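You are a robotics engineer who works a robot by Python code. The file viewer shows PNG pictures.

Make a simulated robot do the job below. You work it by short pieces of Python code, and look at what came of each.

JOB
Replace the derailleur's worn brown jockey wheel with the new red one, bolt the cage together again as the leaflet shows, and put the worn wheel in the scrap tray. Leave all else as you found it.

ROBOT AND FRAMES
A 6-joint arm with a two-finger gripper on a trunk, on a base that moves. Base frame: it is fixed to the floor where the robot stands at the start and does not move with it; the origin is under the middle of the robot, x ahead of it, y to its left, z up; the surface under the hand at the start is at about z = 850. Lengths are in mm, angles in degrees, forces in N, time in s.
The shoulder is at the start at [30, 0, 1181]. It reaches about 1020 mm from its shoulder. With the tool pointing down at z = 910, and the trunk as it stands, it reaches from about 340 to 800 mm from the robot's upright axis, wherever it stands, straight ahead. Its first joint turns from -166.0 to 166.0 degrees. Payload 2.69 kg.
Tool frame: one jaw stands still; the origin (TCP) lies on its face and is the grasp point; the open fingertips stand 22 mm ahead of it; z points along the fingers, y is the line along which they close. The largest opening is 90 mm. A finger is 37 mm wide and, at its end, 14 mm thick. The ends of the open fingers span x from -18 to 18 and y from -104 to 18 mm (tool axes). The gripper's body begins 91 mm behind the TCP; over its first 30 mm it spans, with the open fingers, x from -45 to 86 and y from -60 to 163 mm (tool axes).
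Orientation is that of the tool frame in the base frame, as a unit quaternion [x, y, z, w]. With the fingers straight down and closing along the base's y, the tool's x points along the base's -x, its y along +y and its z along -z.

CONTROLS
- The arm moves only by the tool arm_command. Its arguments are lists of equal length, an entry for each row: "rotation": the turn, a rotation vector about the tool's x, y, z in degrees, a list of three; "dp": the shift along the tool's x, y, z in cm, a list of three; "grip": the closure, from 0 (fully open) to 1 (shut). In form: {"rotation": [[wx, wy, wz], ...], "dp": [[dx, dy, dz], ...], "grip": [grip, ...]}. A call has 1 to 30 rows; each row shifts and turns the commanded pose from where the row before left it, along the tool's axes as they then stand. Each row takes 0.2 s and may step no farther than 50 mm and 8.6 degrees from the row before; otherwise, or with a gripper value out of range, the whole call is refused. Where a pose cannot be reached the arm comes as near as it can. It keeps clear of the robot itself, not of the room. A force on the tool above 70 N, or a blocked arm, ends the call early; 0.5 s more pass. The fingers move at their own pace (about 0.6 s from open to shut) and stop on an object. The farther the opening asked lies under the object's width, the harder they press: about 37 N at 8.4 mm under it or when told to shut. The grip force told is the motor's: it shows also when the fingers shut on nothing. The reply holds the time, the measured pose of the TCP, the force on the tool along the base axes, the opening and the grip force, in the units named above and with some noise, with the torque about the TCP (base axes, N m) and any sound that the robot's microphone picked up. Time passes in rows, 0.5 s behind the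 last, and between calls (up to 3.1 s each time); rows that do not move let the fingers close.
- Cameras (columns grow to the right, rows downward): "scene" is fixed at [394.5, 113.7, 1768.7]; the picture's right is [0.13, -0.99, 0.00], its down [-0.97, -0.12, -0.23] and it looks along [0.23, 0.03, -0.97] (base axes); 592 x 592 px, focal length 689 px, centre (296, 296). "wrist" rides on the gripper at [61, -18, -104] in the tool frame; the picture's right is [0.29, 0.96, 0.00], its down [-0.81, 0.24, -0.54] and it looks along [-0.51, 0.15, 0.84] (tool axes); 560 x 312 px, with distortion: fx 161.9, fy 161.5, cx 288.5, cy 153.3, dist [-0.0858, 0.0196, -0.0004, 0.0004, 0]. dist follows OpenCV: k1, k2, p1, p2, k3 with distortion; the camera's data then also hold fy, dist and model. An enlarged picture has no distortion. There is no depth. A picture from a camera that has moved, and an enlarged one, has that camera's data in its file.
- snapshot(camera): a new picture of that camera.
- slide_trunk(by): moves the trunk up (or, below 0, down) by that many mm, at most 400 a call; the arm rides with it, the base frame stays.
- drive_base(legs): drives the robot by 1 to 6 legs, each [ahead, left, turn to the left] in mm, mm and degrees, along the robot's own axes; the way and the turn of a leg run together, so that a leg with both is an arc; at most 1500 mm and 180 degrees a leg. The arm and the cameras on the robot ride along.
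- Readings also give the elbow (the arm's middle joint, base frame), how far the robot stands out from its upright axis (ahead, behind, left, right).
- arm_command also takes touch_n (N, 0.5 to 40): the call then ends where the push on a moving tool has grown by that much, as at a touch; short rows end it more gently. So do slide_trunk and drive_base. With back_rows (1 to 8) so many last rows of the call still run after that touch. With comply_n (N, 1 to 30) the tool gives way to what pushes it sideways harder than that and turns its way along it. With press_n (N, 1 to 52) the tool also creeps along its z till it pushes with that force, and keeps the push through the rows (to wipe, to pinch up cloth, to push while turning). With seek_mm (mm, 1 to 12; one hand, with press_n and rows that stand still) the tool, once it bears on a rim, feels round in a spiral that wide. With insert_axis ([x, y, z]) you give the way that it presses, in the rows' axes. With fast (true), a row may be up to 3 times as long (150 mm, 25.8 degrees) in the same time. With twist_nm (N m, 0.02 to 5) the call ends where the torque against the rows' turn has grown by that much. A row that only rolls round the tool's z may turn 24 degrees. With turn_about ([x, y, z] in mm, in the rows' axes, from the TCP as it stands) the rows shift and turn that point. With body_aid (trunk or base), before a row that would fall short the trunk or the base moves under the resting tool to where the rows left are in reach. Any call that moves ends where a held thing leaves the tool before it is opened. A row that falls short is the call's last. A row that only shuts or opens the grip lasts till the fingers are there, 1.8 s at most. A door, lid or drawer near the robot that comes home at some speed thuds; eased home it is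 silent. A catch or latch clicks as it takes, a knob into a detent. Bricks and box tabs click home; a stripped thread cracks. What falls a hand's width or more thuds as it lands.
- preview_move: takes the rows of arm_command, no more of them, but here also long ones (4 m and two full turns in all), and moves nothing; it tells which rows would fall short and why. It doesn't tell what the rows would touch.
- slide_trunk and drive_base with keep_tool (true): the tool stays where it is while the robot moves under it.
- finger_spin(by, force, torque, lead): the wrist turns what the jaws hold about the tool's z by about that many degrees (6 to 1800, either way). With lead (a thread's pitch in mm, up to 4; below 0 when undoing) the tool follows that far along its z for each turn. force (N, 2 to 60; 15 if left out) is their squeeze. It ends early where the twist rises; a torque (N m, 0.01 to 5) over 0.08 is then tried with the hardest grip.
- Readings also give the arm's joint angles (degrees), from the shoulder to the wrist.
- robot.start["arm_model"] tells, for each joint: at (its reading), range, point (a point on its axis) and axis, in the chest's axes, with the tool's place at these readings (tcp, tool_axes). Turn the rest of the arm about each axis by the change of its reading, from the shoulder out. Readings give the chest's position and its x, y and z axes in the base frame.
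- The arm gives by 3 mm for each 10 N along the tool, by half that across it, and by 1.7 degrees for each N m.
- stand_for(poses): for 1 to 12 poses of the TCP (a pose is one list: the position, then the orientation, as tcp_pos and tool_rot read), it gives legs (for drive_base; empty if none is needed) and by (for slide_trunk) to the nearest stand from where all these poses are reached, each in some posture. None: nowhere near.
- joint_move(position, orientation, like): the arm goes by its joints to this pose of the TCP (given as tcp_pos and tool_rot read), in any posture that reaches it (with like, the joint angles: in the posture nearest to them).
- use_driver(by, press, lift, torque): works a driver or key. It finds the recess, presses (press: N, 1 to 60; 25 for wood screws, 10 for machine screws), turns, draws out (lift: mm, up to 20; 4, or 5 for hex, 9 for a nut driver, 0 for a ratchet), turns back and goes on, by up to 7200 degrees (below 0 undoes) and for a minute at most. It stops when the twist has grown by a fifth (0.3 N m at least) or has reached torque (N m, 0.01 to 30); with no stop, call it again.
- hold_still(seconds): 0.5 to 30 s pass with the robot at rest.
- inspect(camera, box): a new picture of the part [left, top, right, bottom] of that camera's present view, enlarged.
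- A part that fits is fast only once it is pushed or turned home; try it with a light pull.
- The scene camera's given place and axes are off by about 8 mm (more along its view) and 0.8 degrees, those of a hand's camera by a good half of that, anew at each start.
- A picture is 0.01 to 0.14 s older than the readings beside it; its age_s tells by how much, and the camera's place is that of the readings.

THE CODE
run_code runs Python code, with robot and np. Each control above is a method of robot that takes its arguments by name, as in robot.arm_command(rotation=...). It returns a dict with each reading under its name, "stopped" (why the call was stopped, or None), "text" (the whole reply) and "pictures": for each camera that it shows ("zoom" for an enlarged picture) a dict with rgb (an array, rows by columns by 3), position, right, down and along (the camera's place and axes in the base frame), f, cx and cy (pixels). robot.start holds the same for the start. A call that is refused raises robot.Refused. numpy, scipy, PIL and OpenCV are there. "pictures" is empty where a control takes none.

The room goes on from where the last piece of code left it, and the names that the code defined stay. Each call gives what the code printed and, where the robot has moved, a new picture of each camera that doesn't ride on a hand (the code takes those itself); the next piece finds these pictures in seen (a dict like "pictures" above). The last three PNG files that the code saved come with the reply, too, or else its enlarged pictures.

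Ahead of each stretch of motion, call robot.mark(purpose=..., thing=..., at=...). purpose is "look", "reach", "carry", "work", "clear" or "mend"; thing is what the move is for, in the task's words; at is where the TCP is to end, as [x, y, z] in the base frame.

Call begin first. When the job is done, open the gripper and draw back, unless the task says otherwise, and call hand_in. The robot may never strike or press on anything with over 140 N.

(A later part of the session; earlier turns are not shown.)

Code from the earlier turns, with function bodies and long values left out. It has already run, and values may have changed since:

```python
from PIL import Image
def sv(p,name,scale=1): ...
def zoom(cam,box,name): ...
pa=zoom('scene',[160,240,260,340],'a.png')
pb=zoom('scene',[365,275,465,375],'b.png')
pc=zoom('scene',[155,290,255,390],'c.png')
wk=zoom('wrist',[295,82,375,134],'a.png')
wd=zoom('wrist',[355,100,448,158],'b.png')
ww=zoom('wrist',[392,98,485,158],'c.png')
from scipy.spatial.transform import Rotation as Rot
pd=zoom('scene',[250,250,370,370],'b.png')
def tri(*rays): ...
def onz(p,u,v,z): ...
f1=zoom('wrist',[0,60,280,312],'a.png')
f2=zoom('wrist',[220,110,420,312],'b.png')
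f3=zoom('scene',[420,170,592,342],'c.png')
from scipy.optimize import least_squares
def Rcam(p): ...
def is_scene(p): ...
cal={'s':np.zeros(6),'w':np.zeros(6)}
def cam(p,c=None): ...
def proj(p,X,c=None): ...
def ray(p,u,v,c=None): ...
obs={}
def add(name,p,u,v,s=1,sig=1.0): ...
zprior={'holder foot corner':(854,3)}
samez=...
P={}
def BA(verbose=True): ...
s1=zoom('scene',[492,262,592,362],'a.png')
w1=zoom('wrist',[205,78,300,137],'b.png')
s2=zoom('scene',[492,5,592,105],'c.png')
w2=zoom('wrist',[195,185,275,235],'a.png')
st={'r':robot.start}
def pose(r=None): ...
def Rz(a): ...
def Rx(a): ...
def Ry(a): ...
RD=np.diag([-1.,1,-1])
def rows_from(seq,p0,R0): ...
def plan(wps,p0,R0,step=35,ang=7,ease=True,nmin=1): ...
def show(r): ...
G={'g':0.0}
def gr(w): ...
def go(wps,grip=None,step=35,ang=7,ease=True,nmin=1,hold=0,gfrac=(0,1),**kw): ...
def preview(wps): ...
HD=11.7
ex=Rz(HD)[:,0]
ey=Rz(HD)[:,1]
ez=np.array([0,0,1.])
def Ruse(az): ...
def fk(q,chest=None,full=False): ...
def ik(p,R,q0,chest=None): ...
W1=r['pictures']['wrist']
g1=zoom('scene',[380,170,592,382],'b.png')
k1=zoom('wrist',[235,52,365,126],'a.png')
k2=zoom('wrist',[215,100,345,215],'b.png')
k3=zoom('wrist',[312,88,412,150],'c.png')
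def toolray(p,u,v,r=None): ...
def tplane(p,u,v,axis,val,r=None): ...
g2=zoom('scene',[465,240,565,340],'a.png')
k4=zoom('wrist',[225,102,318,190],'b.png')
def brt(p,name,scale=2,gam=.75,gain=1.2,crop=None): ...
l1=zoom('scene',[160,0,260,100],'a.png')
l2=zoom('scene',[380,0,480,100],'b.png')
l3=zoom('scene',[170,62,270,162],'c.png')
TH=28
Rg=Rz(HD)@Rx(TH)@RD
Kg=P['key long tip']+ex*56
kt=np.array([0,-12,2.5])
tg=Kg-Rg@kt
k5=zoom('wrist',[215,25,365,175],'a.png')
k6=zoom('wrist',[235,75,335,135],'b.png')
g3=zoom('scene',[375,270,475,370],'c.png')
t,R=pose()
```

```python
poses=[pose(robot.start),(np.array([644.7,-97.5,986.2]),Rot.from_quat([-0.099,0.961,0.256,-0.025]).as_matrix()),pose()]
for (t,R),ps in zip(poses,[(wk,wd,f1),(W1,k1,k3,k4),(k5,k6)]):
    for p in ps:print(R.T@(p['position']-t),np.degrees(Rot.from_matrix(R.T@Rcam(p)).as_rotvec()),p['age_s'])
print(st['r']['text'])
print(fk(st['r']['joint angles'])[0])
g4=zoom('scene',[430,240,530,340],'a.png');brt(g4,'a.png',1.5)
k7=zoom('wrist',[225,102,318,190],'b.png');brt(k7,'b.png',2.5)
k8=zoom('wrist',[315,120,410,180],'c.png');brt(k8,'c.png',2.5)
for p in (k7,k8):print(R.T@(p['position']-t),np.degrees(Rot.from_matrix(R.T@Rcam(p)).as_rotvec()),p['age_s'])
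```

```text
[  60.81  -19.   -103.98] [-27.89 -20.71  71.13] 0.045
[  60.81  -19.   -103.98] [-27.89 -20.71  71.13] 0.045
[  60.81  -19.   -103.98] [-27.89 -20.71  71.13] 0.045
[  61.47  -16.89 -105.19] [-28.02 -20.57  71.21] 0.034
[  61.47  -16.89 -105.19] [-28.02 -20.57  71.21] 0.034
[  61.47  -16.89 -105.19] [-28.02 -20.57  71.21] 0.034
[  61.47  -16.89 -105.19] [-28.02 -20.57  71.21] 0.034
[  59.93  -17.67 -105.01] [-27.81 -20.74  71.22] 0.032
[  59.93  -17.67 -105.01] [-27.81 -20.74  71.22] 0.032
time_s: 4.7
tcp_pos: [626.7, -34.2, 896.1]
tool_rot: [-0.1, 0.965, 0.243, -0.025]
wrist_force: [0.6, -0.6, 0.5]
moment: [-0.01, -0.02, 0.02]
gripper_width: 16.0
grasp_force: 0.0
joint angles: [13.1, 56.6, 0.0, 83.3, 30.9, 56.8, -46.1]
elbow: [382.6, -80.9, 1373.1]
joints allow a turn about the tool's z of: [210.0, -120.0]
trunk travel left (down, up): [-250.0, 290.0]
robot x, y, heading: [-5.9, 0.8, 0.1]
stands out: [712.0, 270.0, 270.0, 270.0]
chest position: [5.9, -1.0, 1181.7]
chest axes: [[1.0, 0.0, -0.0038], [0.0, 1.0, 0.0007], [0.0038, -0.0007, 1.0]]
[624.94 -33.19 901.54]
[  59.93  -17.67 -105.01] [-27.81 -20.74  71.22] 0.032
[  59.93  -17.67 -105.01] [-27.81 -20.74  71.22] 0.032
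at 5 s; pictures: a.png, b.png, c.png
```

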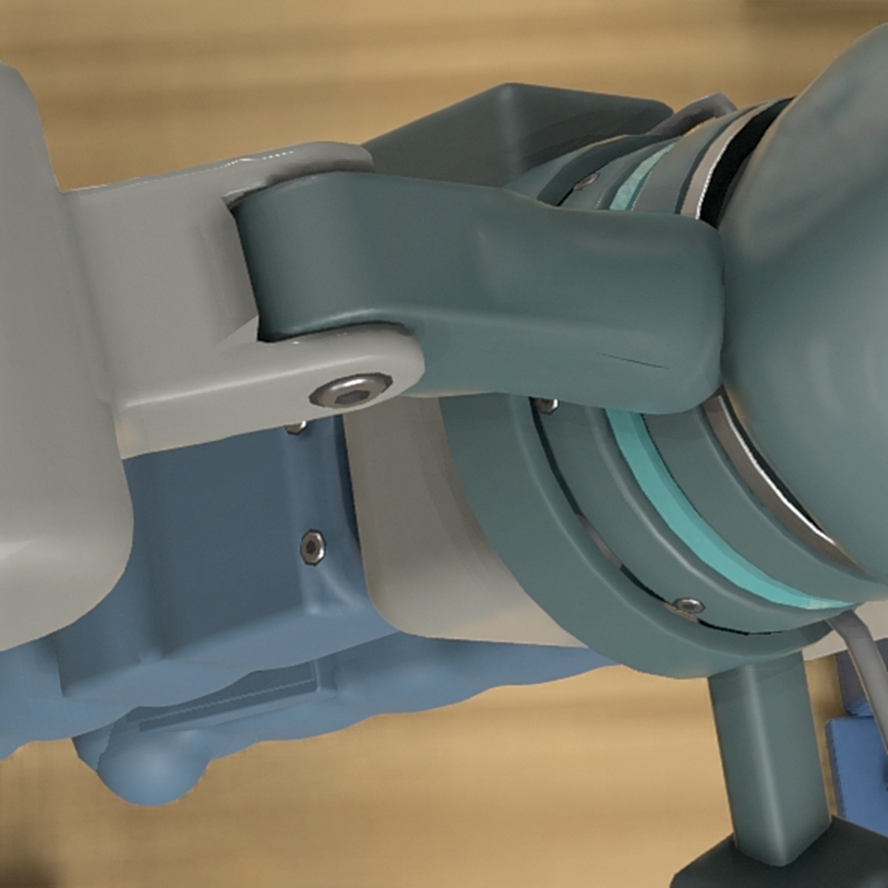

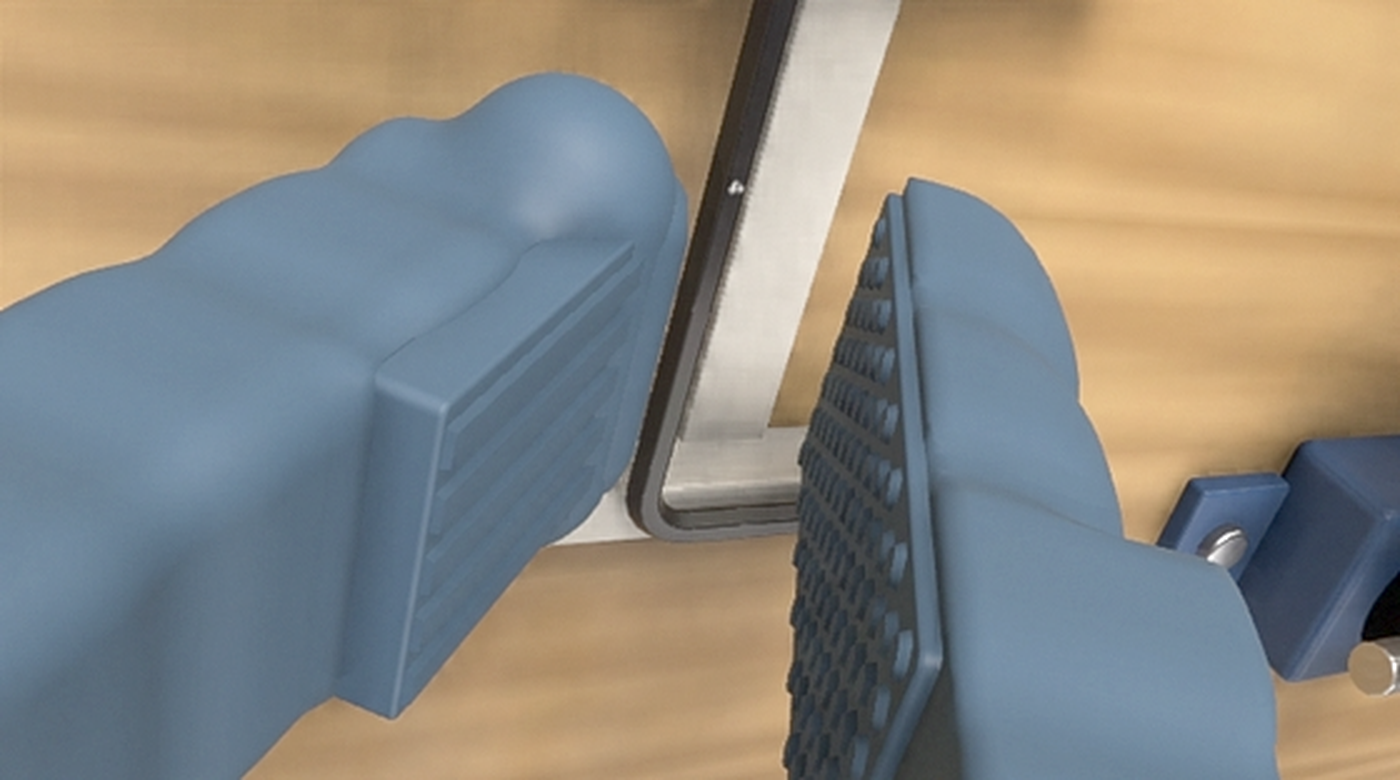

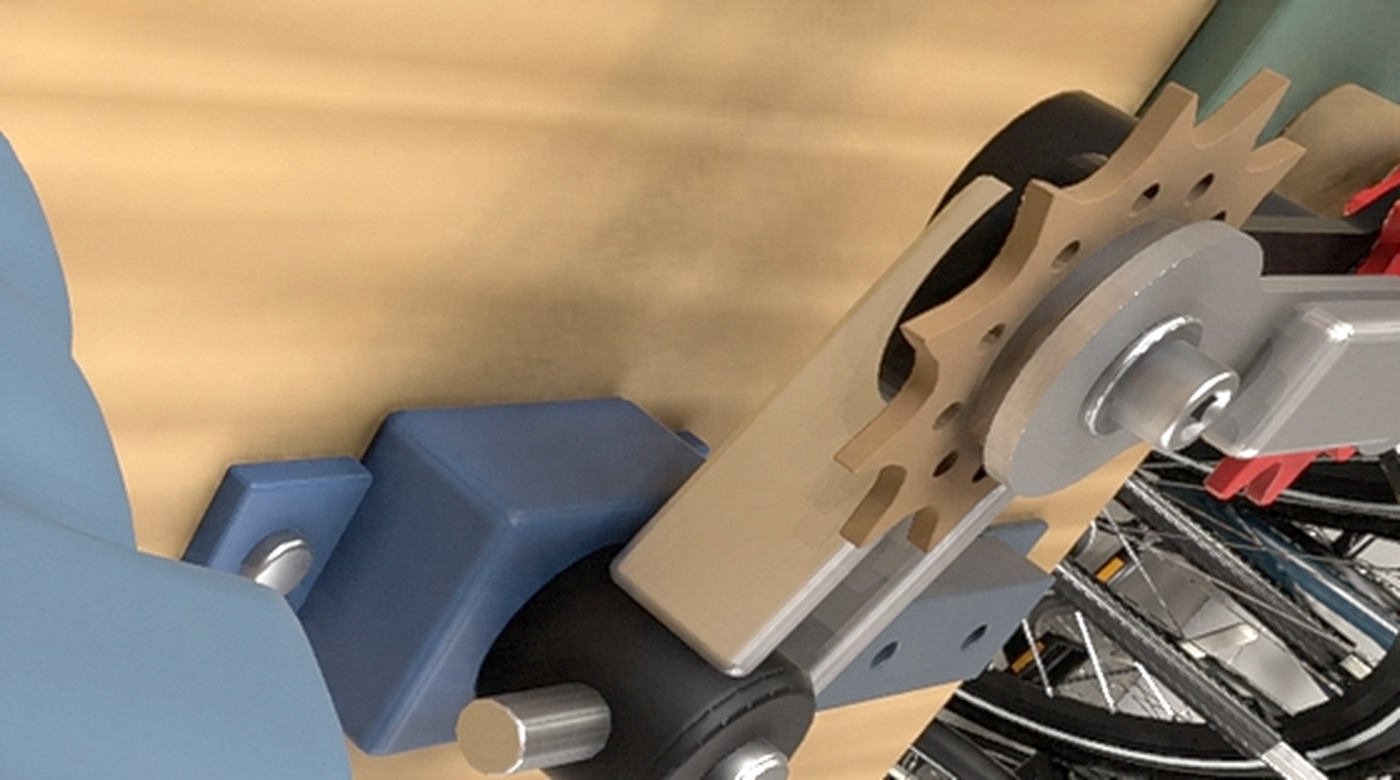

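```python
MP=np.array([60.8,-17.9,-104.5]);MR=Rot.from_rotvec(np.radians([-27.9,-20.67,71.19])).as_matrix()
stops=[]
def new_stop(wp,tcp):
    R=Rcam(wp)@MR.T;t=np.array(wp['position'])-R@MP
    stops.append({'t':t,'R':R,'tcp':np.array(tcp[0]),'e':np.zeros(6),'key':tuple(wp['position'])});return len(stops)-1
for wp,tp,ps in [(wk,poses[0],(pa,pb,pc,pd,wk,wd,ww,f1,f2,f3,s1,w1,s2,w2)),(W1,poses[1],(W1,g1,k1,k2,k3,k4,g2)),(k5,poses[2],(k5,k6,k7,k8,g3,g4))]:
    i=new_stop(wp,tp)
    for p in ps:p['stop']=i
def tpose(i,E=None):
    s=stops[i];e=s['e'] if E is None else E[i]
    return s['t']+e[:3],Rot.from_rotvec(np.radians(e[3:])).as_matrix()@s['R']
def cam(p,c=None):
    c=c or cal
    if is_scene(p):o,R,d=np.array(p['position'],float),Rcam(p),c['s']
    else:
        t,Rt=tpose(p['stop'],c.get('E'));o,R,d=t+Rt@MP,Rt@MR,c['w']
    return o+R@d[:3],R@Rot.from_rotvec(np.radians(d[3:])).as_matrix()
tobs={};TP={}
def tadd(name,p,u,v,s=1,sig=1.0,init=None):
    tobs.setdefault(name,[]).append((p,u/s,v/s,sig))
    if init is not None:TP[name]=np.array(init,float)
tadd('fix screw',g2,743,296,1.5,1,(10,25,-75));tadd('fix screw',g3,801,281,1.5);tadd('fix screw',g4,312,547,1.5)
tadd('hinge screw',f3,472,258,1,1.5,(15,75,-120));tadd('hinge screw',g1,531,219,1,1);tadd('hinge screw',g3,838,126,1.5,1.5)
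tadd('fix step',k4,1225,568,2.5,3,(19,21,-35));tadd('fix step',g2,417,470,1.5,3);tadd('fix step',g3,552,429,1.5,3)
tadd('mp1',k4,616,238,2.5,1.5,(14,-22,0));tadd('mp1',g2,440,516,1.5,3)
tadd('mp2',k7,634,243,2.5,1.5,(14,-20,-1));tadd('mp2',g3,616,458,1.5,3)
tadd('pad nr',k2,655,412,2,1.5,(18,1,-48));tadd('pad fr',k2,566,614,2,4,(-18,1,-48));tadd('pad nf',k7,891,195,2.5,1,(18,1,18));tadd('pad ff',k7,803,458,2.5,3,(-18,1,18))
def padprior(X,T):
    a,b,c_,d=T['pad nr'],T['pad fr'],T['pad nf'],T['pad ff']
    return [(a[0]+b[0])/.3,(c_[0]+d[0])/.3,(a[0]-c_[0])/.7,(a[0]-17.5)/1,(a[1]-b[1])/.2,(c_[1]-d[1])/.2,(a[1]-c_[1])/.5,(a[1]-1)/.7,(a[2]-b[2])/.5,(c_[2]-d[2])/.5,(c_[2]-20)/2]
extra=[padprior]
def BA(verbose=True,only=None):
    names=[k for k in obs if len(obs[k])>=2];tn=list(tobs);ns=len(stops)
    X0=np.array([P[k] if k in P else tri(*[ray(p,u,v) for p,u,v,_ in obs[k]])[0] for k in names]);T0=np.array([TP[k] for k in tn])
    a=12+6*ns;b=a+3*len(names)
    def res(x,detail=False):
        E=x[12:a].reshape(-1,6);c={'s':x[:6],'w':x[6:12],'E':E};X=dict(zip(names,x[a:b].reshape(-1,3)));T=dict(zip(tn,x[b:].reshape(-1,3)));r=[];D={}
        TPs=[tpose(i,E) for i in range(ns)];C={}
        def pj(p,Y):
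            k=-1 if is_scene(p) else p['stop']
            if k not in C:C[k]=cam(p,c)
            o,R=C[k];q=(Y-o)@R;return np.array([p['cx']+p['f']*q[0]/q[2],p['cy']+p['f']*q[1]/q[2]])
        for k in names:
            D[k]=[]
            for p,u,v,sig in obs[k]:
                e=pj(p,X[k])-[u,v];r+=list(e/sig);D[k].append(e)
        for k in tn:
            D[k]=[]
            for p,u,v,sig in tobs[k]:
                t,R=TPs[p['stop']];e=pj(p,t+R@T[k])-[u,v];r+=list(e/sig);D[k].append(e)
        r+=list(x[:6]/[6,6,10,.6,.6,.6]);r+=list(x[6:12]/[3.5,3.5,5,.35,.35,.35]);r+=list((E/([SE[0]]*3+[SE[1]]*3)).ravel())
        for k,(z,s) in zprior.items():
            if k in X:r.append((X[k][2]-z)/s)
        for u,v in samez:
            if u in X and v in X:r.append((X[u][2]-X[v][2])/.3)
        for f in extra: r+=list(f(X,T))
        return (D if detail else np.array(r))
    s=least_squares(res,np.r_[cal['s'],cal['w'],np.ravel([q['e'] for q in stops]),X0.ravel(),T0.ravel()],loss='soft_l1',f_scale=2,max_nfev=25)
    cal['s']=s.x[:6];cal['w']=s.x[6:12];P.update(dict(zip(names,s.x[a:b].reshape(-1,3))));TP.update(dict(zip(tn,s.x[b:].reshape(-1,3))))
    for i,q in enumerate(stops):q['e']=s.x[12+6*i:18+6*i]
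    sd=np.sqrt(np.diag(np.linalg.inv(s.jac.T@s.jac)))
    print('cal',cal,'sd',sd[:12],'cost',s.cost)
    for q in stops[-4:]:print(' stop e',q['e'],'tcp-camderived',q['tcp']-q['t'])
    if verbose:
        D=res(s.x,True)
        for i,k in enumerate(names+tn):
            if only is None or k in only:print(k,(P if i<len(names) else TP)[k],'sd',sd[a+3*i:a+3+3*i],'res',np.round([np.linalg.norm(e) for e in D[k]],1))
SE=[.6,.1]
add('hole R',k8,884,655,2.5);add('hole L',k8,975,637,2.5);add('bolt R',k8,1205,412,2.5,1.5)
BA()
t,R=tpose(2)
for n in ('key long tip','key dot','key short tip'):print(n,R.T@(P[n]-t))
```

```text
cal {'s': array([-1.22, -1.51, -0.71,  1.43,  0.32, -0.62]), 'w': array([ 0.66, -2.03, -4.53, -0.41, -0.47,  0.09])} sd [3.58 2.77 3.99 0.17 0.24 0.2  0.88 1.03 2.19 0.15 0.23 0.2 ] cost 58.37904346813701
 stop e [ 0.18  1.06 -0.73 -0.08 -0.05 -0.05] tcp-camderived [-0.03  1.12  0.5 ]
 stop e [ 0.35 -1.06  0.37 -0.07 -0.04 -0.06] tcp-camderived [ 0.83 -0.59 -1.26]
 stop e [-0.7  -0.56  0.7   0.1   0.02  0.09] tcp-camderived [-0.91  0.04 -0.43]
key long tip [571.06 -47.93 866.54] sd [1.28 1.61 1.51] res [0.7 0.4 0.7 0.1]
key dot [617.15 -38.58 868.48] sd [1.25 1.64 1.5 ] res [1.  0.4 0.2 0.5]
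key short tip [654.83   3.58 866.57] sd [1.32 1.69 1.52] res [0.4 0.3]
far bar top corner R front [661.96 -45.96 863.06] sd [1.29 1.7  1.46] res [0.9 0.4 0.5]
near bar top corner L front [575.34   1.37 863.13] sd [1.29 1.63 1.45] res [3.1 0.2 1.  0.8]
strip near far bar L [652.99  -9.2  854.73] sd [1.34 1.71 1.85] res [0.2 0.2]
bolt R [587.85  81.82 925.67] sd [1.32 1.58 1.35] res [1.2 1.3 0.5 1.4 0.4]
bolt L [573.01 153.58 925.63] sd [1.45 1.72 1.36] res [0.2 0.4 1.1]
pivot top [651.75 128.04 904.66] sd [1.41 1.76 1.44] res [0.8 1.4 0.8]
rivet R [659.66  91.92 858.14] sd [1.38 1.79 1.49] res [0.8 0.4 0.2 1.3]
hole R [656.25 250.33 865.28] sd [1.68 2.06 1.56] res [0.8 0.5 1.3 0.4]
hole L [650.2  279.6  865.18] sd [1.75 2.16 1.57] res [0.9 1.  0.4 0.4]
holder rivet R [661.69 223.88 854.87] sd [1.66 2.04 1.74] res [0.1 0.1]
holder foot corner [674.67 216.39 851.66] sd [1.66 2.03 1.66] res [0.8 1. ]
new wheel [557.18 258.01 880.95] sd [1.69 2.03 1.62] res [1.  1.  3.4]
green rivet [532.71 223.99 859.27] sd [1.64 1.94 1.56] res [0.4 0.5 1.3 0.8]
green rivet2 [521.57 279.68 859.16] sd [1.77 2.13 1.58] res [1.  1.  0.6]
plate rib corner [589.83 102.49 925.26] sd [1.37 1.66 1.6 ] res [0.2 0.1]
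brown tooth [592.78  56.92 913.94] sd [1.32 1.61 1.69] res [0. 0.]
br top nearL [ 642.82 -174.72  915.39] sd [1.48 1.81 2.54] res [0.1 0. ]
br top nearR [ 646.81 -190.76  914.83] sd [1.54 1.9  2.74] res [0.3 0.3]
br top farL [ 676.03 -167.62  917.23] sd [1.51 1.82 2.43] res [0.4 0.4]
br rivet [ 633.13 -186.27  855.89] sd [1.53 2.02 2.97] res [0.2 0.1]
label corner [ 605.95 -219.57  849.6 ] sd [1.45 2.18 1.87] res [0.7 0.5]
nb R front top [587.85 -60.55 863.6 ] sd [1.27 1.64 1.58] res [0.7 1.5 1.4 2.9]
nb R back top [594.76 -59.21 864.34] sd [1.26 1.64 1.57] res [1.2 1.  0.3 1.4]
nb R front bot [587.72 -60.46 852.34] sd [1.28 1.66 1.67] res [0.9 0.6 0.2]
fix screw [ 10.64  16.06 -85.42] sd [1.53 2.3  2.9 ] res [0.4 0.1 0.4]
hinge screw [  17.79   87.67 -169.11] sd [1.72 2.83 3.27] res [16.1  2.3  0.9]
fix step [ 19.47  19.31 -36.11] sd [1.35 1.01 1.88] res [0.5 1.7 1.8]
mp1 [ 13.66 -24.12  -0.82] sd [1.39 1.04 2.02] res [0.2 0.8]
mp2 [ 14.29 -22.56  -2.19] sd [1.4  1.03 2.04] res [0.3 1.3]
pad nr [ 16.04   0.18 -47.43] sd [0.58 0.81 1.59] res [0.4]
pad fr [-16.     0.18 -47.3 ] sd [0.63 0.84 1.62] res [2.7]
pad nf [15.77 -0.56 19.81] sd [0.55 0.9  1.89] res [0.5]
pad ff [-15.78  -0.58  19.8 ] sd [0.57 0.92 1.94] res [0.9]
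key long tip [ 57.35 -15.73  26.39]
key dot [ 10.33 -15.11  24.51]
key short tip [-35.22  13.49  42.06]
at 5 s; pictures: none, as the robot has not moved
```

```python
tobs['hinge screw'].pop(0)
st['cmd']=(np.array([627.0,-34.4,896.6]),stops[2]['R'].copy())
LOG=[]
def go(wps,grip=None,step=35,ang=7,ease=True,nmin=1,hold=0,gfrac=(0,1),quiet=False,**kw):
    p0,R0=st['cmd'];seq=plan(wps,p0,R0,step,ang,ease,nmin);seq+= [seq[-1]]*hold
    return run(seq,grip,gfrac,quiet,**kw)
def run(seq,grip=None,gfrac=(0,1),quiet=False,**kw):
    p0,R0=st['cmd'];rot,dp=rows_from(seq,p0,R0);n=len(rot)
    g1=G['g'] if grip is None else grip
    f=np.clip((np.arange(1,n+1)/n-gfrac[0])/max(gfrac[1]-gfrac[0],1e-6),0,1)
    gs=(G['g']+(g1-G['g'])*f).tolist()
    for i in range(0,n,30):
        r=robot.arm_command(rotation=rot[i:i+30],dp=dp[i:i+30],grip=gs[i:i+30],**kw);st['r']=r
        if r['stopped']:break
    G['g']=g1
    st['cmd']=pose(r) if (r['stopped'] or 'press_n' in kw or 'comply_n' in kw) else seq[-1]
    t,R=pose(r);LOG.append((st['cmd'],r['tcp_pos']))
    if not quiet:show(r);print('  meas-cmd',t-st['cmd'][0],np.degrees(Rot.from_matrix(R@st['cmd'][1].T).as_rotvec()))
    return r
def C():return st['cmd'][0].copy(),st['cmd'][1].copy()
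def look(name='w',scale=2):
    p=robot.snapshot(camera='wrist')['pictures']['wrist']
    if tuple(p['position'])!=stops[-1]['key']:new_stop(p,pose())
    return p
def zoom(camn,box,name=None,scale=None,gam=.8,gain=1.1):
    p=robot.inspect(camera=camn,box=[int(round(b)) for b in box])['pictures']['zoom']
    if camn=='wrist' and tuple(p['position'])!=stops[-1]['key']:new_stop(p,pose())
    p['stop']=len(stops)-1
    if name:brt(p,name,scale or (2.5 if camn=='wrist' else 1.5),gam,gain)
    return p
t,R=C()
a=t+R@np.array([0,-2.5,12]);b=t+R@np.array([0,-2.5,26.5])
robot.mark(purpose='reach',thing='hex key',at=b.tolist())
seq=[(t+R@np.array([0,-2.5*min(1,z/8),z]),R) for z in (4,8,12,15,17,19,20.5,22,23,24,25,26,27)]
r=run(seq,touch_n=3)
print('moved',R.T@(pose()[0]-t))
k9=zoom('wrist',[225,82,335,190],'a.png')
g5=zoom('scene',[375,270,475,370],'b.png')
```

```text
t 7.5 pos [624.7, -26.5, 875.3] rot [-0.101, 0.965, 0.242, -0.026] F [-0.3, 0.3, 0.4] M [0.0, 0.0, 0.04] w 16.0 gf 0.0 q [12.5, 58.6, 0.0, 83.4, 31.8, 54.8, -46.9] stop stopped in row 11: the force on the tool changed by as much as was asked; the commanded pose now lies on the row's line, as far along as the tool got
  > joints allow a turn about the tool's z of: [220.0, -120.0] | stopped in row 11: the force on the tool changed by as much as was asked; the commanded pose now lies on the row's line, as far along as the tool got
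  meas-cmd [0. 0. 0.] [0. 0. 0.]
moved [ 0.64 -2.83 22.65]
at 7 s; pictures: scene, a.png, b.png
```

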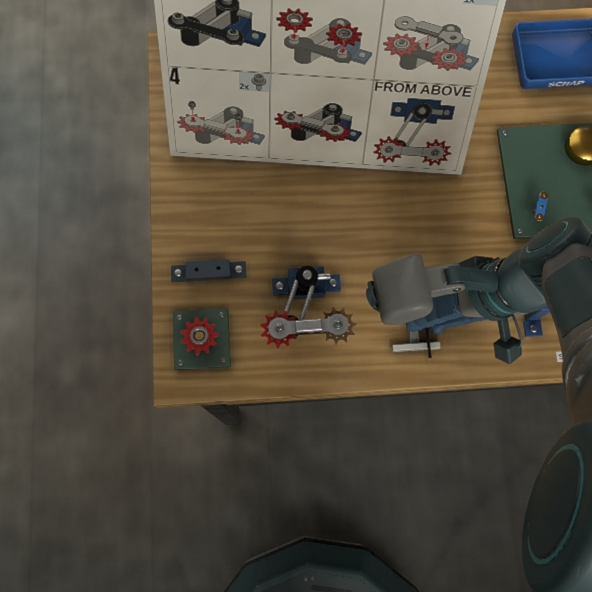

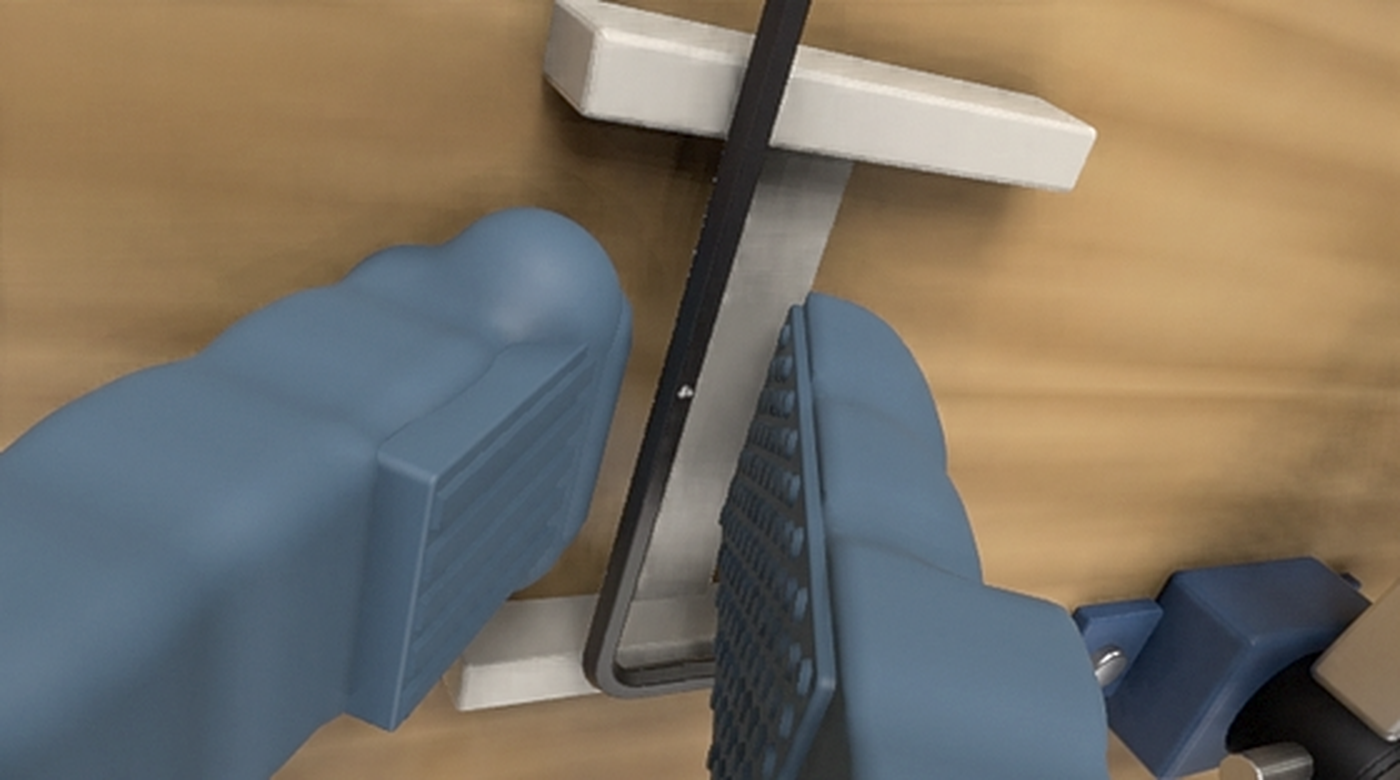

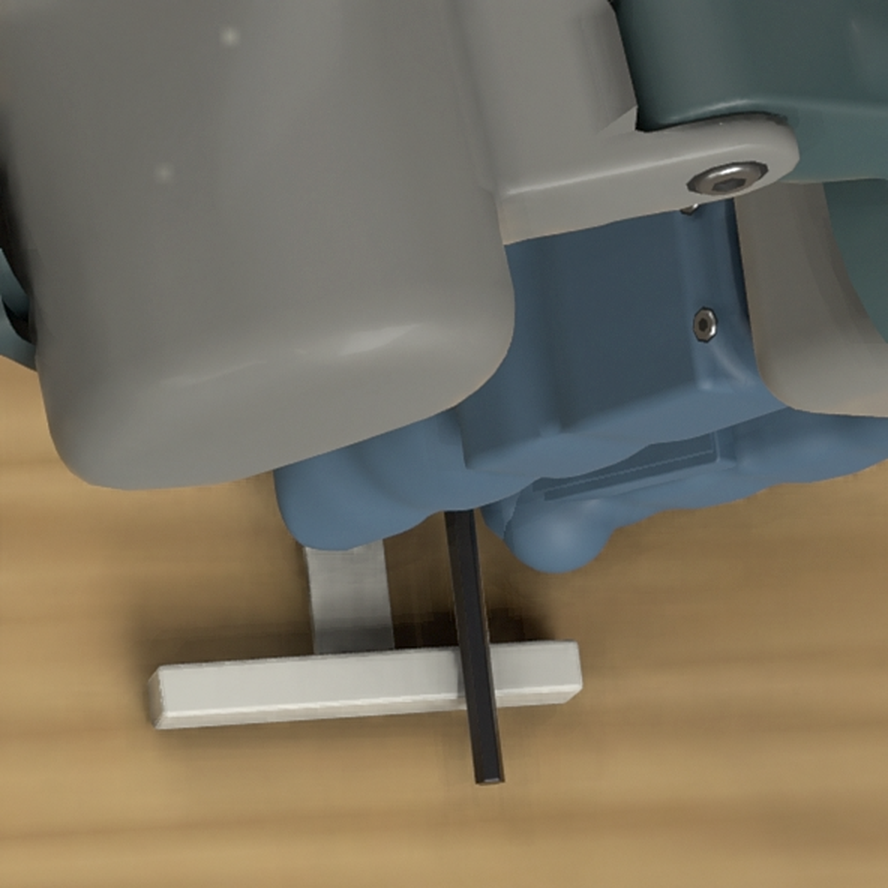

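```python
add('key dot',k9,685,393,2.5,1.2);add('near bar top corner L front',k9,1097,131,2.5,1.5);add('nb R front top',k9,603,32,2.5,1.5);add('nb R back top',k9,586,117,2.5,1.5);add('rivet R',k9,1110,665,2.5,1)
tadd('fix screw',g5,705,325,1.5);tadd('hinge screw',g5,729,178,1.5,1.5);tadd('fix step',g5,467,467,1.5,3)
t,R=C()
robot.mark(purpose='reach',thing='hex key',at=(t+ey*2).tolist())
p1=t+ey*2+ez*0.2
rot,dp=rows_from([(p1,R)]*7,t,R)
r=robot.arm_command(rotation=rot,dp=dp,grip=[G['g'],G['g'],gr(12),gr(8),gr(4),1,1]);st['r']=r;st['cmd']=(p1,R);G['g']=1;show(r)
k10=zoom('wrist',[225,82,335,190],'a.png')
g6=zoom('scene',[375,270,475,370],'b.png')
```

```text
t 10.1 pos [624.1, -24.1, 876.5] rot [-0.099, 0.964, 0.245, -0.028] F [0.2, 0.6, -1.0] M [0.0, -0.04, -0.02] w 0.1 gf 28.2 q [12.4, 58.6, 0.0, 83.3, 31.9, 55.2, -46.6] stop None
  > mean force: [-0.37, -0.04, 0.24] | joints allow a turn about the tool's z of: [210.0, -120.0]
at 10 s; pictures: scene, a.png, b.png
```

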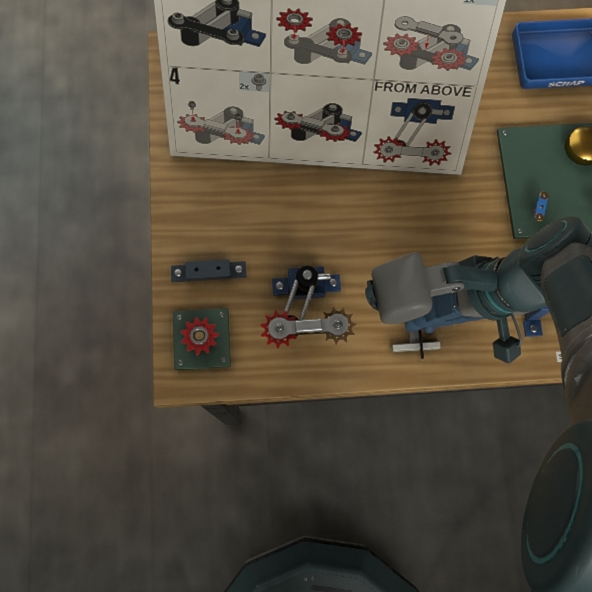

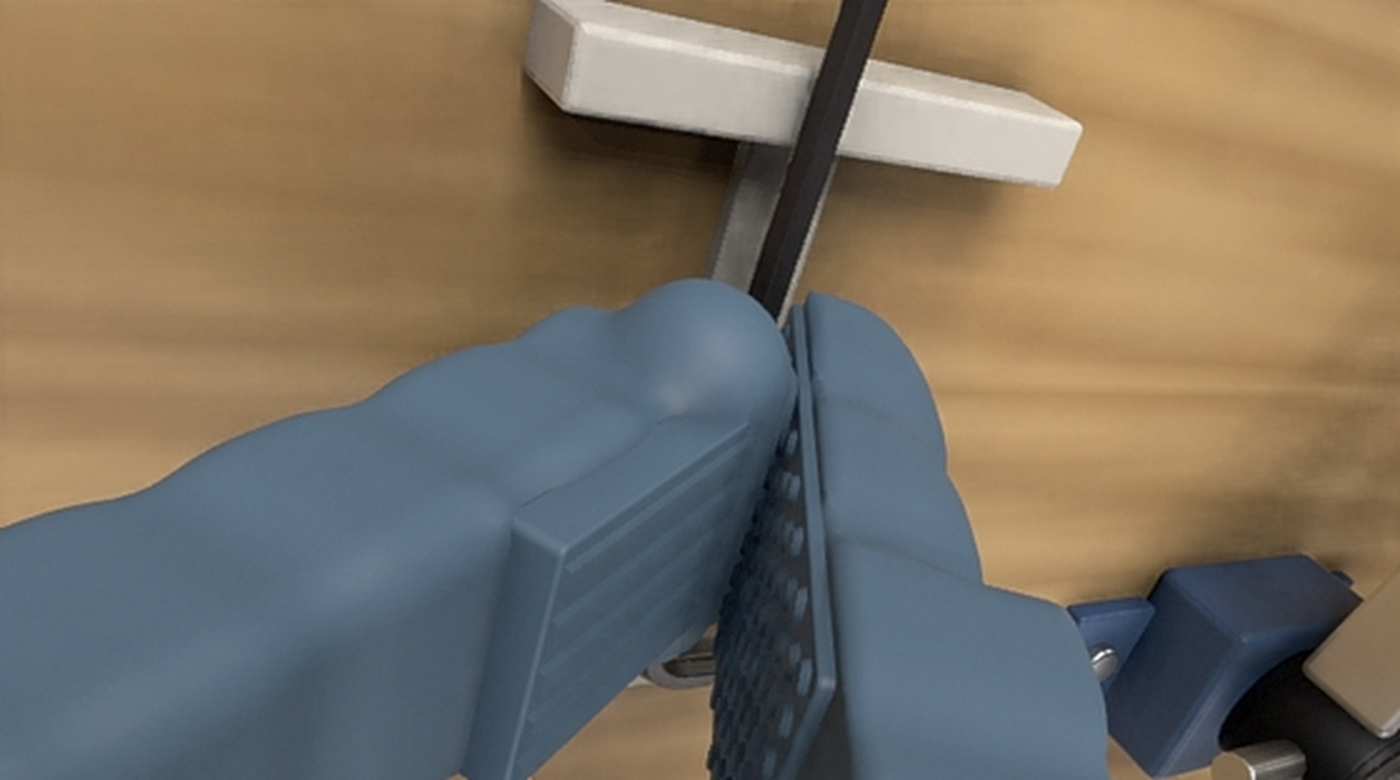

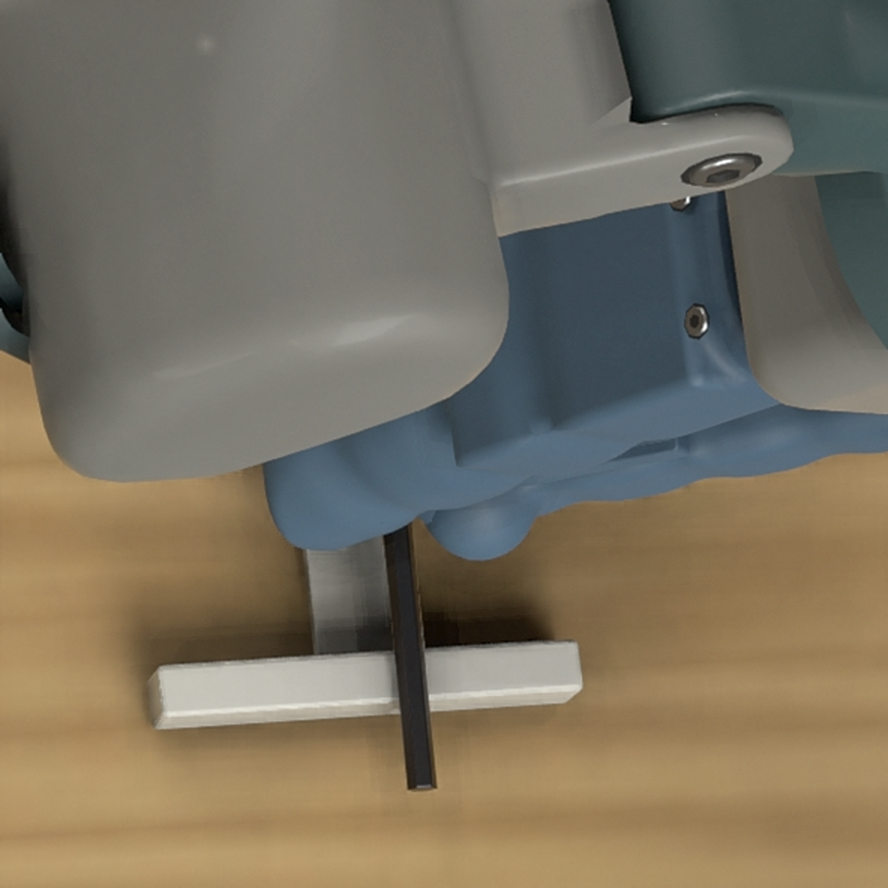

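```python
add('near bar top corner L front',k10,1083,125,2.5,1.5);add('nb R front top',k10,582,24,2.5,1.5);add('nb R back top',k10,566,110,2.5,1.5);add('rivet R',k10,1105,661,2.5,1)
tadd('fix screw',g6,696,321,1.5);tadd('hinge screw',g6,722,170,1.5,1.5);tadd('fix step',g6,458,464,1.5,3)
add('nb L back top',k10,1056,186,2.5,1.5);add('nb L back top',k9,1071,190,2.5,1.5);add('nb L back top',k6,1138,311,2.4,1.5);add('nb L back top',k1,696,249,2);add('nb L back top',wk,706,209,2);add('nb L back top',g6,161,666,1.5,1.5)
BA(only=['key long tip','key dot','nb L back top','nb R back top','nb R front bot','label corner','pad nf','pad nr','fix step'])
O=P['key long tip'].copy();O[2]=0;S=Rz(HD)
def stn(X):return S.T@(np.array(X)-O)
zk=P['key long tip'][2]
print('key now',stn(onz(g6,422/1.5,787/1.5,zk)),stn(onz(g6,398/1.5,540/1.5,zk)),'before',stn(onz(g5,490/1.5,781/1.5,zk)),stn(onz(g5,460/1.5,520/1.5,zk)))
print('key now wrist',stn(onz(k10,860/2.5,10/2.5,zk)),stn(onz(k10,775/2.5,280/2.5,zk)))
for z in (851.5,853):print('strip',z,stn(onz(g5,315/1.5,650/1.5,z)),stn(onz(g5,394/1.5,646/1.5,z)),stn(onz(k9,851/2.5,165/2.5,z)),stn(onz(k10,739/2.5,143/2.5,z)),stn(onz(k7,765/2.5,437/2.5,z)))
for i in (3,4):
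    t,R=tpose(i);print('tcp',stn(t),'pad nf',stn(t+R@TP['pad nf']))
print('cmd',stn(C()[0]))
k11=zoom('wrist',[262,128,332,200],'a.png',2.5,.6,1.2)
```

```text
cal {'s': array([-4.66, -3.46, -2.78,  1.27,  0.3 , -0.75]), 'w': array([ 1.03, -2.08, -2.71, -0.42, -0.08,  0.14])} sd [3.55 3.21 2.93 0.19 0.23 0.21 0.74 1.   1.82 0.13 0.19 0.2 ] cost 33.62594974308516
 stop e [ 0.28 -0.53 -0.22 -0.11 -0.01 -0.02] tcp-camderived [ 0.83 -0.59 -1.26]
 stop e [-1.24 -0.09  0.83  0.07  0.01  0.12] tcp-camderived [-0.91  0.04 -0.43]
 stop e [ 0.57  0.51 -0.01  0.02 -0.   -0.07] tcp-camderived [ 0.78  1.05 -0.39]
 stop e [-0.11  0.07 -0.33 -0.03 -0.   -0.05] tcp-camderived [-0.5   1.32  0.11]
key long tip [570.66 -45.06 865.44] sd [1.14 1.35 1.35] res [0.5 0.2 0.2 0.1]
key dot [616.87 -35.6  867.49] sd [1.13 1.38 1.33] res [1.6 0.1 0.4 0.5 0.7]
label corner [ 605.7  -216.64  849.87] sd [1.4  1.8  1.81] res [0.4 0.3]
nb R back top [594.52 -56.35 863.27] sd [1.13 1.37 1.39] res [0.7 0.3 0.1 1.9 0.7 0.6]
nb R front bot [587.37 -57.83 851.96] sd [1.15 1.4  1.57] res [0.9 0.6 0.3]
nb L back top [581.73   5.41 862.88] sd [1.12 1.38 1.28] res [1.2 0.6 0.5 0.5 0.6 0.4]
fix step [ 18.55  20.77 -34.2 ] sd [1.23 0.87 1.58] res [0.3 0.4 0.6 0.5 0.4]
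pad nr [ 15.9    1.07 -46.49] sd [0.57 0.67 1.48] res [0.6]
pad nf [15.66  0.74 20.24] sd [0.53 0.75 1.89] res [0.3]
key now [ -0.16  10.36 865.44] [ 37.59   9.73 865.44] before [  0.08   0.08 865.44] [ 40.05   0.01 865.44]
key now wrist [  7.16  10.01 865.44] [ 34.98  10.04 865.44]
strip 851.5 [ 24.05  21.48 851.5 ] [ 23.88   9.34 851.5 ] [ 25.38  23.08 851.5 ] [ 25.28   9.69 851.5 ] [ 90.47  23.44 851.5 ]
strip 853 [ 23.79  21.76 853.  ] [ 23.61   9.64 853.  ] [ 24.93  21.95 853.  ] [ 24.84   8.77 853.  ] [ 89.34  22.41 853.  ]
tcp [ 56.36   6.73 875.68] pad nf [ 40.64  16.86 858.21]
tcp [ 56.71   8.38 876.06] pad nf [ 40.96  18.66 858.69]
cmd [ 56.68   9.21 875.5 ]
at 10 s; pictures: a.png
```

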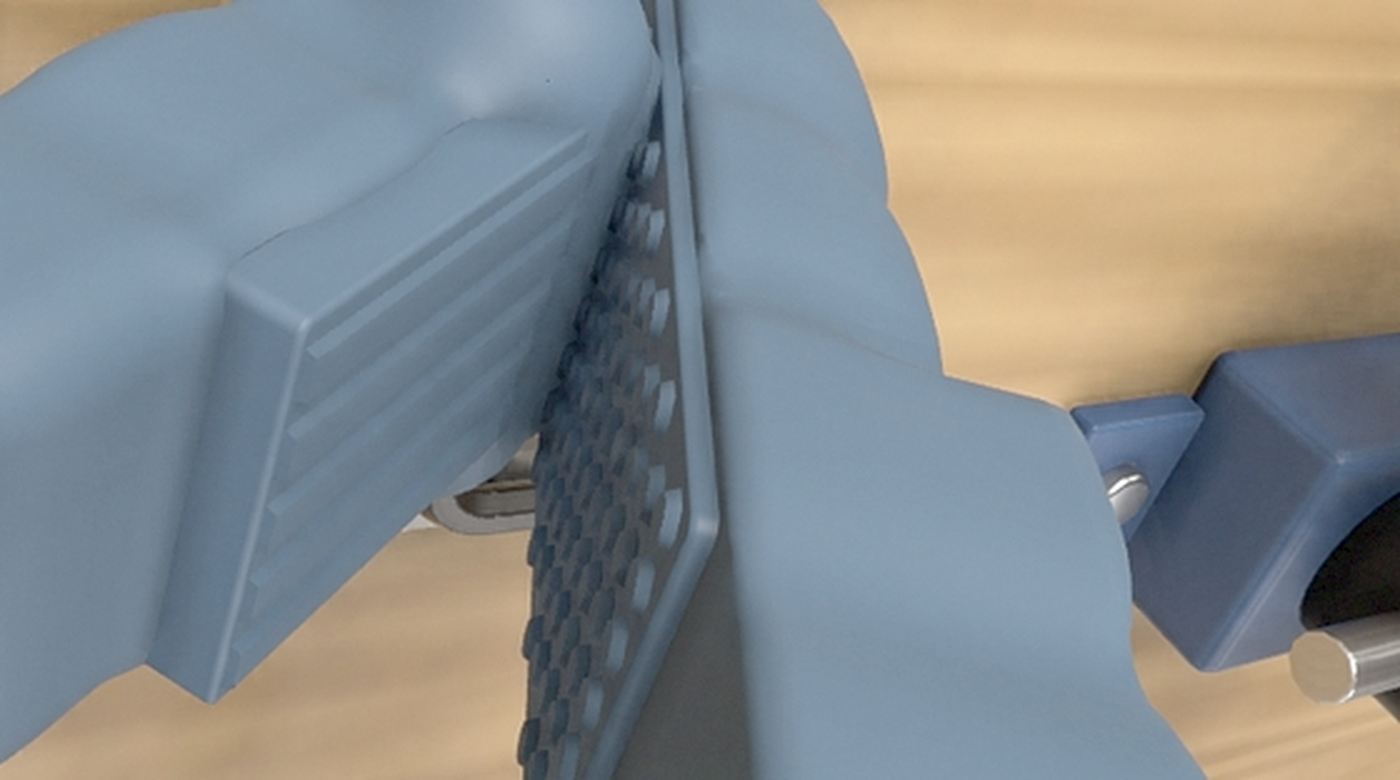

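```python
def wld(s):return O+S@np.array(s,float)
TH=35;Rg=Rz(HD)@Rx(TH)@RD
tg=wld([56.5,13.2,868])
robot.mark(purpose='mend',thing='hex key',at=tg.tolist())
zt=Rg[:,2]
r=go([(tg-zt*11,Rg)],grip=gr(9),nmin=3,ease=False,gfrac=(0.3,0.6),hold=1)
k12=zoom('wrist',[225,82,335,190],'a.png')
```

```text
t 11.3 pos [624.5, -28.2, 877.9] rot [-0.096, 0.949, 0.297, -0.03] F [0.3, 0.3, -0.1] M [-0.01, -0.01, -0.01] w 9.5 gf 0.0 q [14.5, 60.9, 0.0, 80.5, 36.1, 60.8, -50.4] stop None
  > joints allow a turn about the tool's z of: [220.0, -120.0]
  meas-cmd [-0.09 -1.35  0.89] [-0.24 -0.05 -0.15]
at 11 s; pictures: scene, a.png
```

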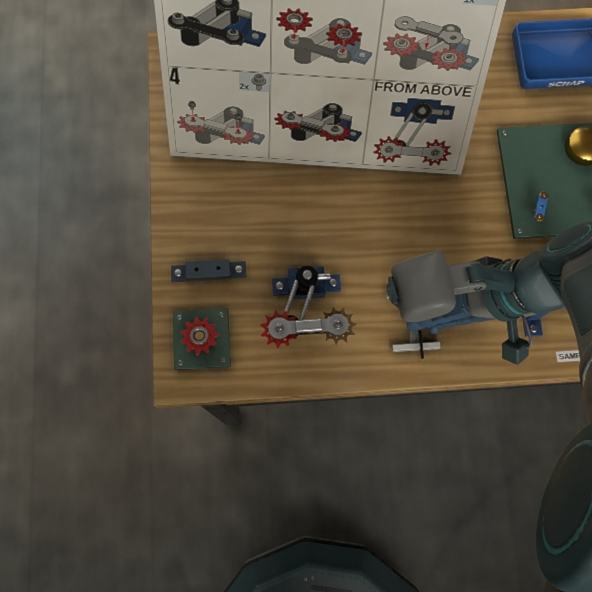

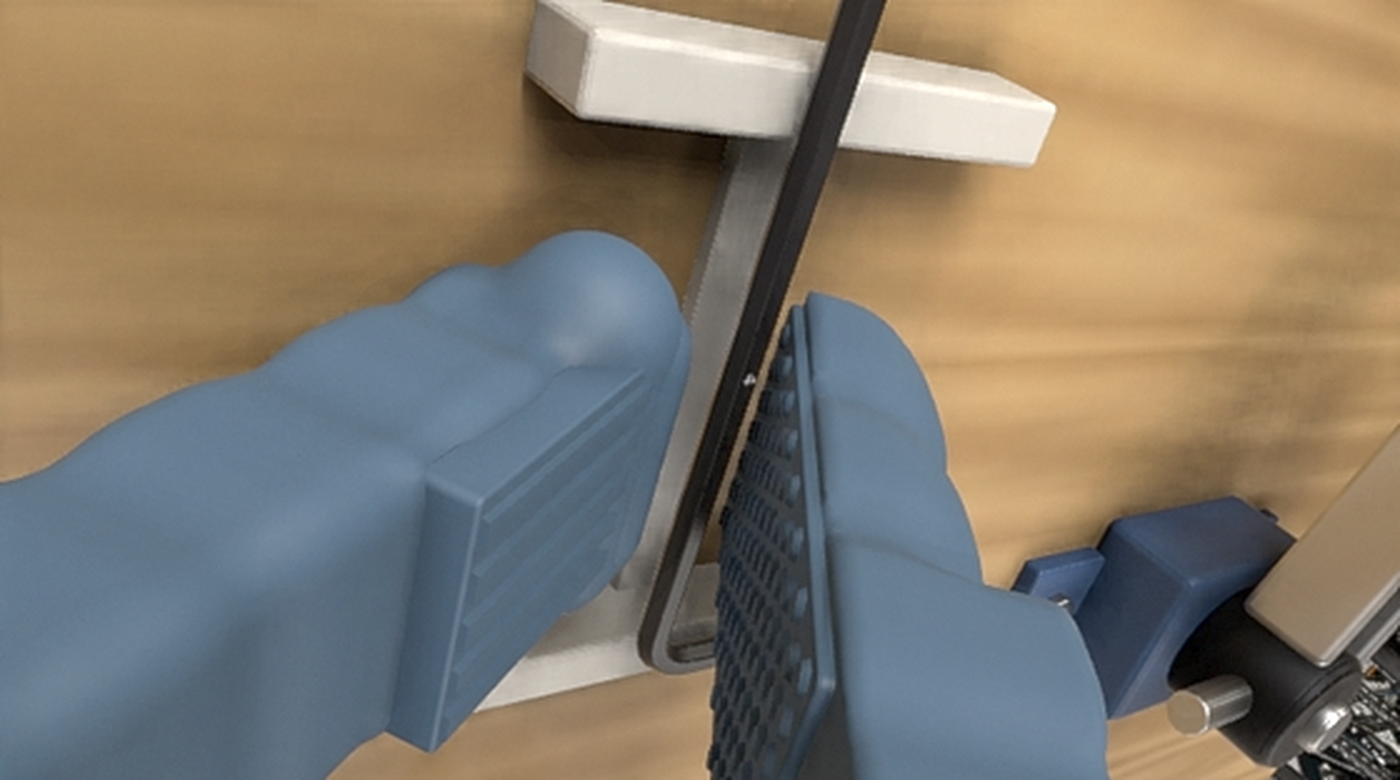

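```python
t,R=C()
seq=[(t+R@np.array([0,0.4*min(1,z/3),z]),R) for z in (2,4,5,6,7,8,9,10,11,12)]
r=run(seq,touch_n=4)
print('moved',R.T@(pose()[0]-t),stn(pose()[0]))
k13=zoom('wrist',[225,82,335,190],'a.png')
g7=zoom('scene',[375,270,475,370],'b.png')
print(stn(stops[-1]['t']))
```

```text
t 13.3 pos [623.6, -23.8, 872.9] rot [-0.097, 0.949, 0.297, -0.03] F [-0.1, -0.5, 2.6] M [-0.05, -0.03, 0.04] w 9.0 gf 0.1 q [14.2, 61.1, 0.0, 80.9, 36.3, 60.2, -50.5] stop stopped in row 7: the force on the tool changed by as much as was asked; the commanded pose now lies on the row's line, as far along as the tool got
  > joints allow a turn about the tool's z of: [220.0, -120.0] | stopped in row 7: the force on the tool changed by as much as was asked; the commanded pose now lies on the row's line, as far along as the tool got
  meas-cmd [0. 0. 0.] [0. 0. 0.]
moved [0.35 0.25 5.2 ] [ 56.15  10.08 872.9 ]
[ 55.68   8.41 873.07]
at 13 s; pictures: scene, a.png, b.png
```

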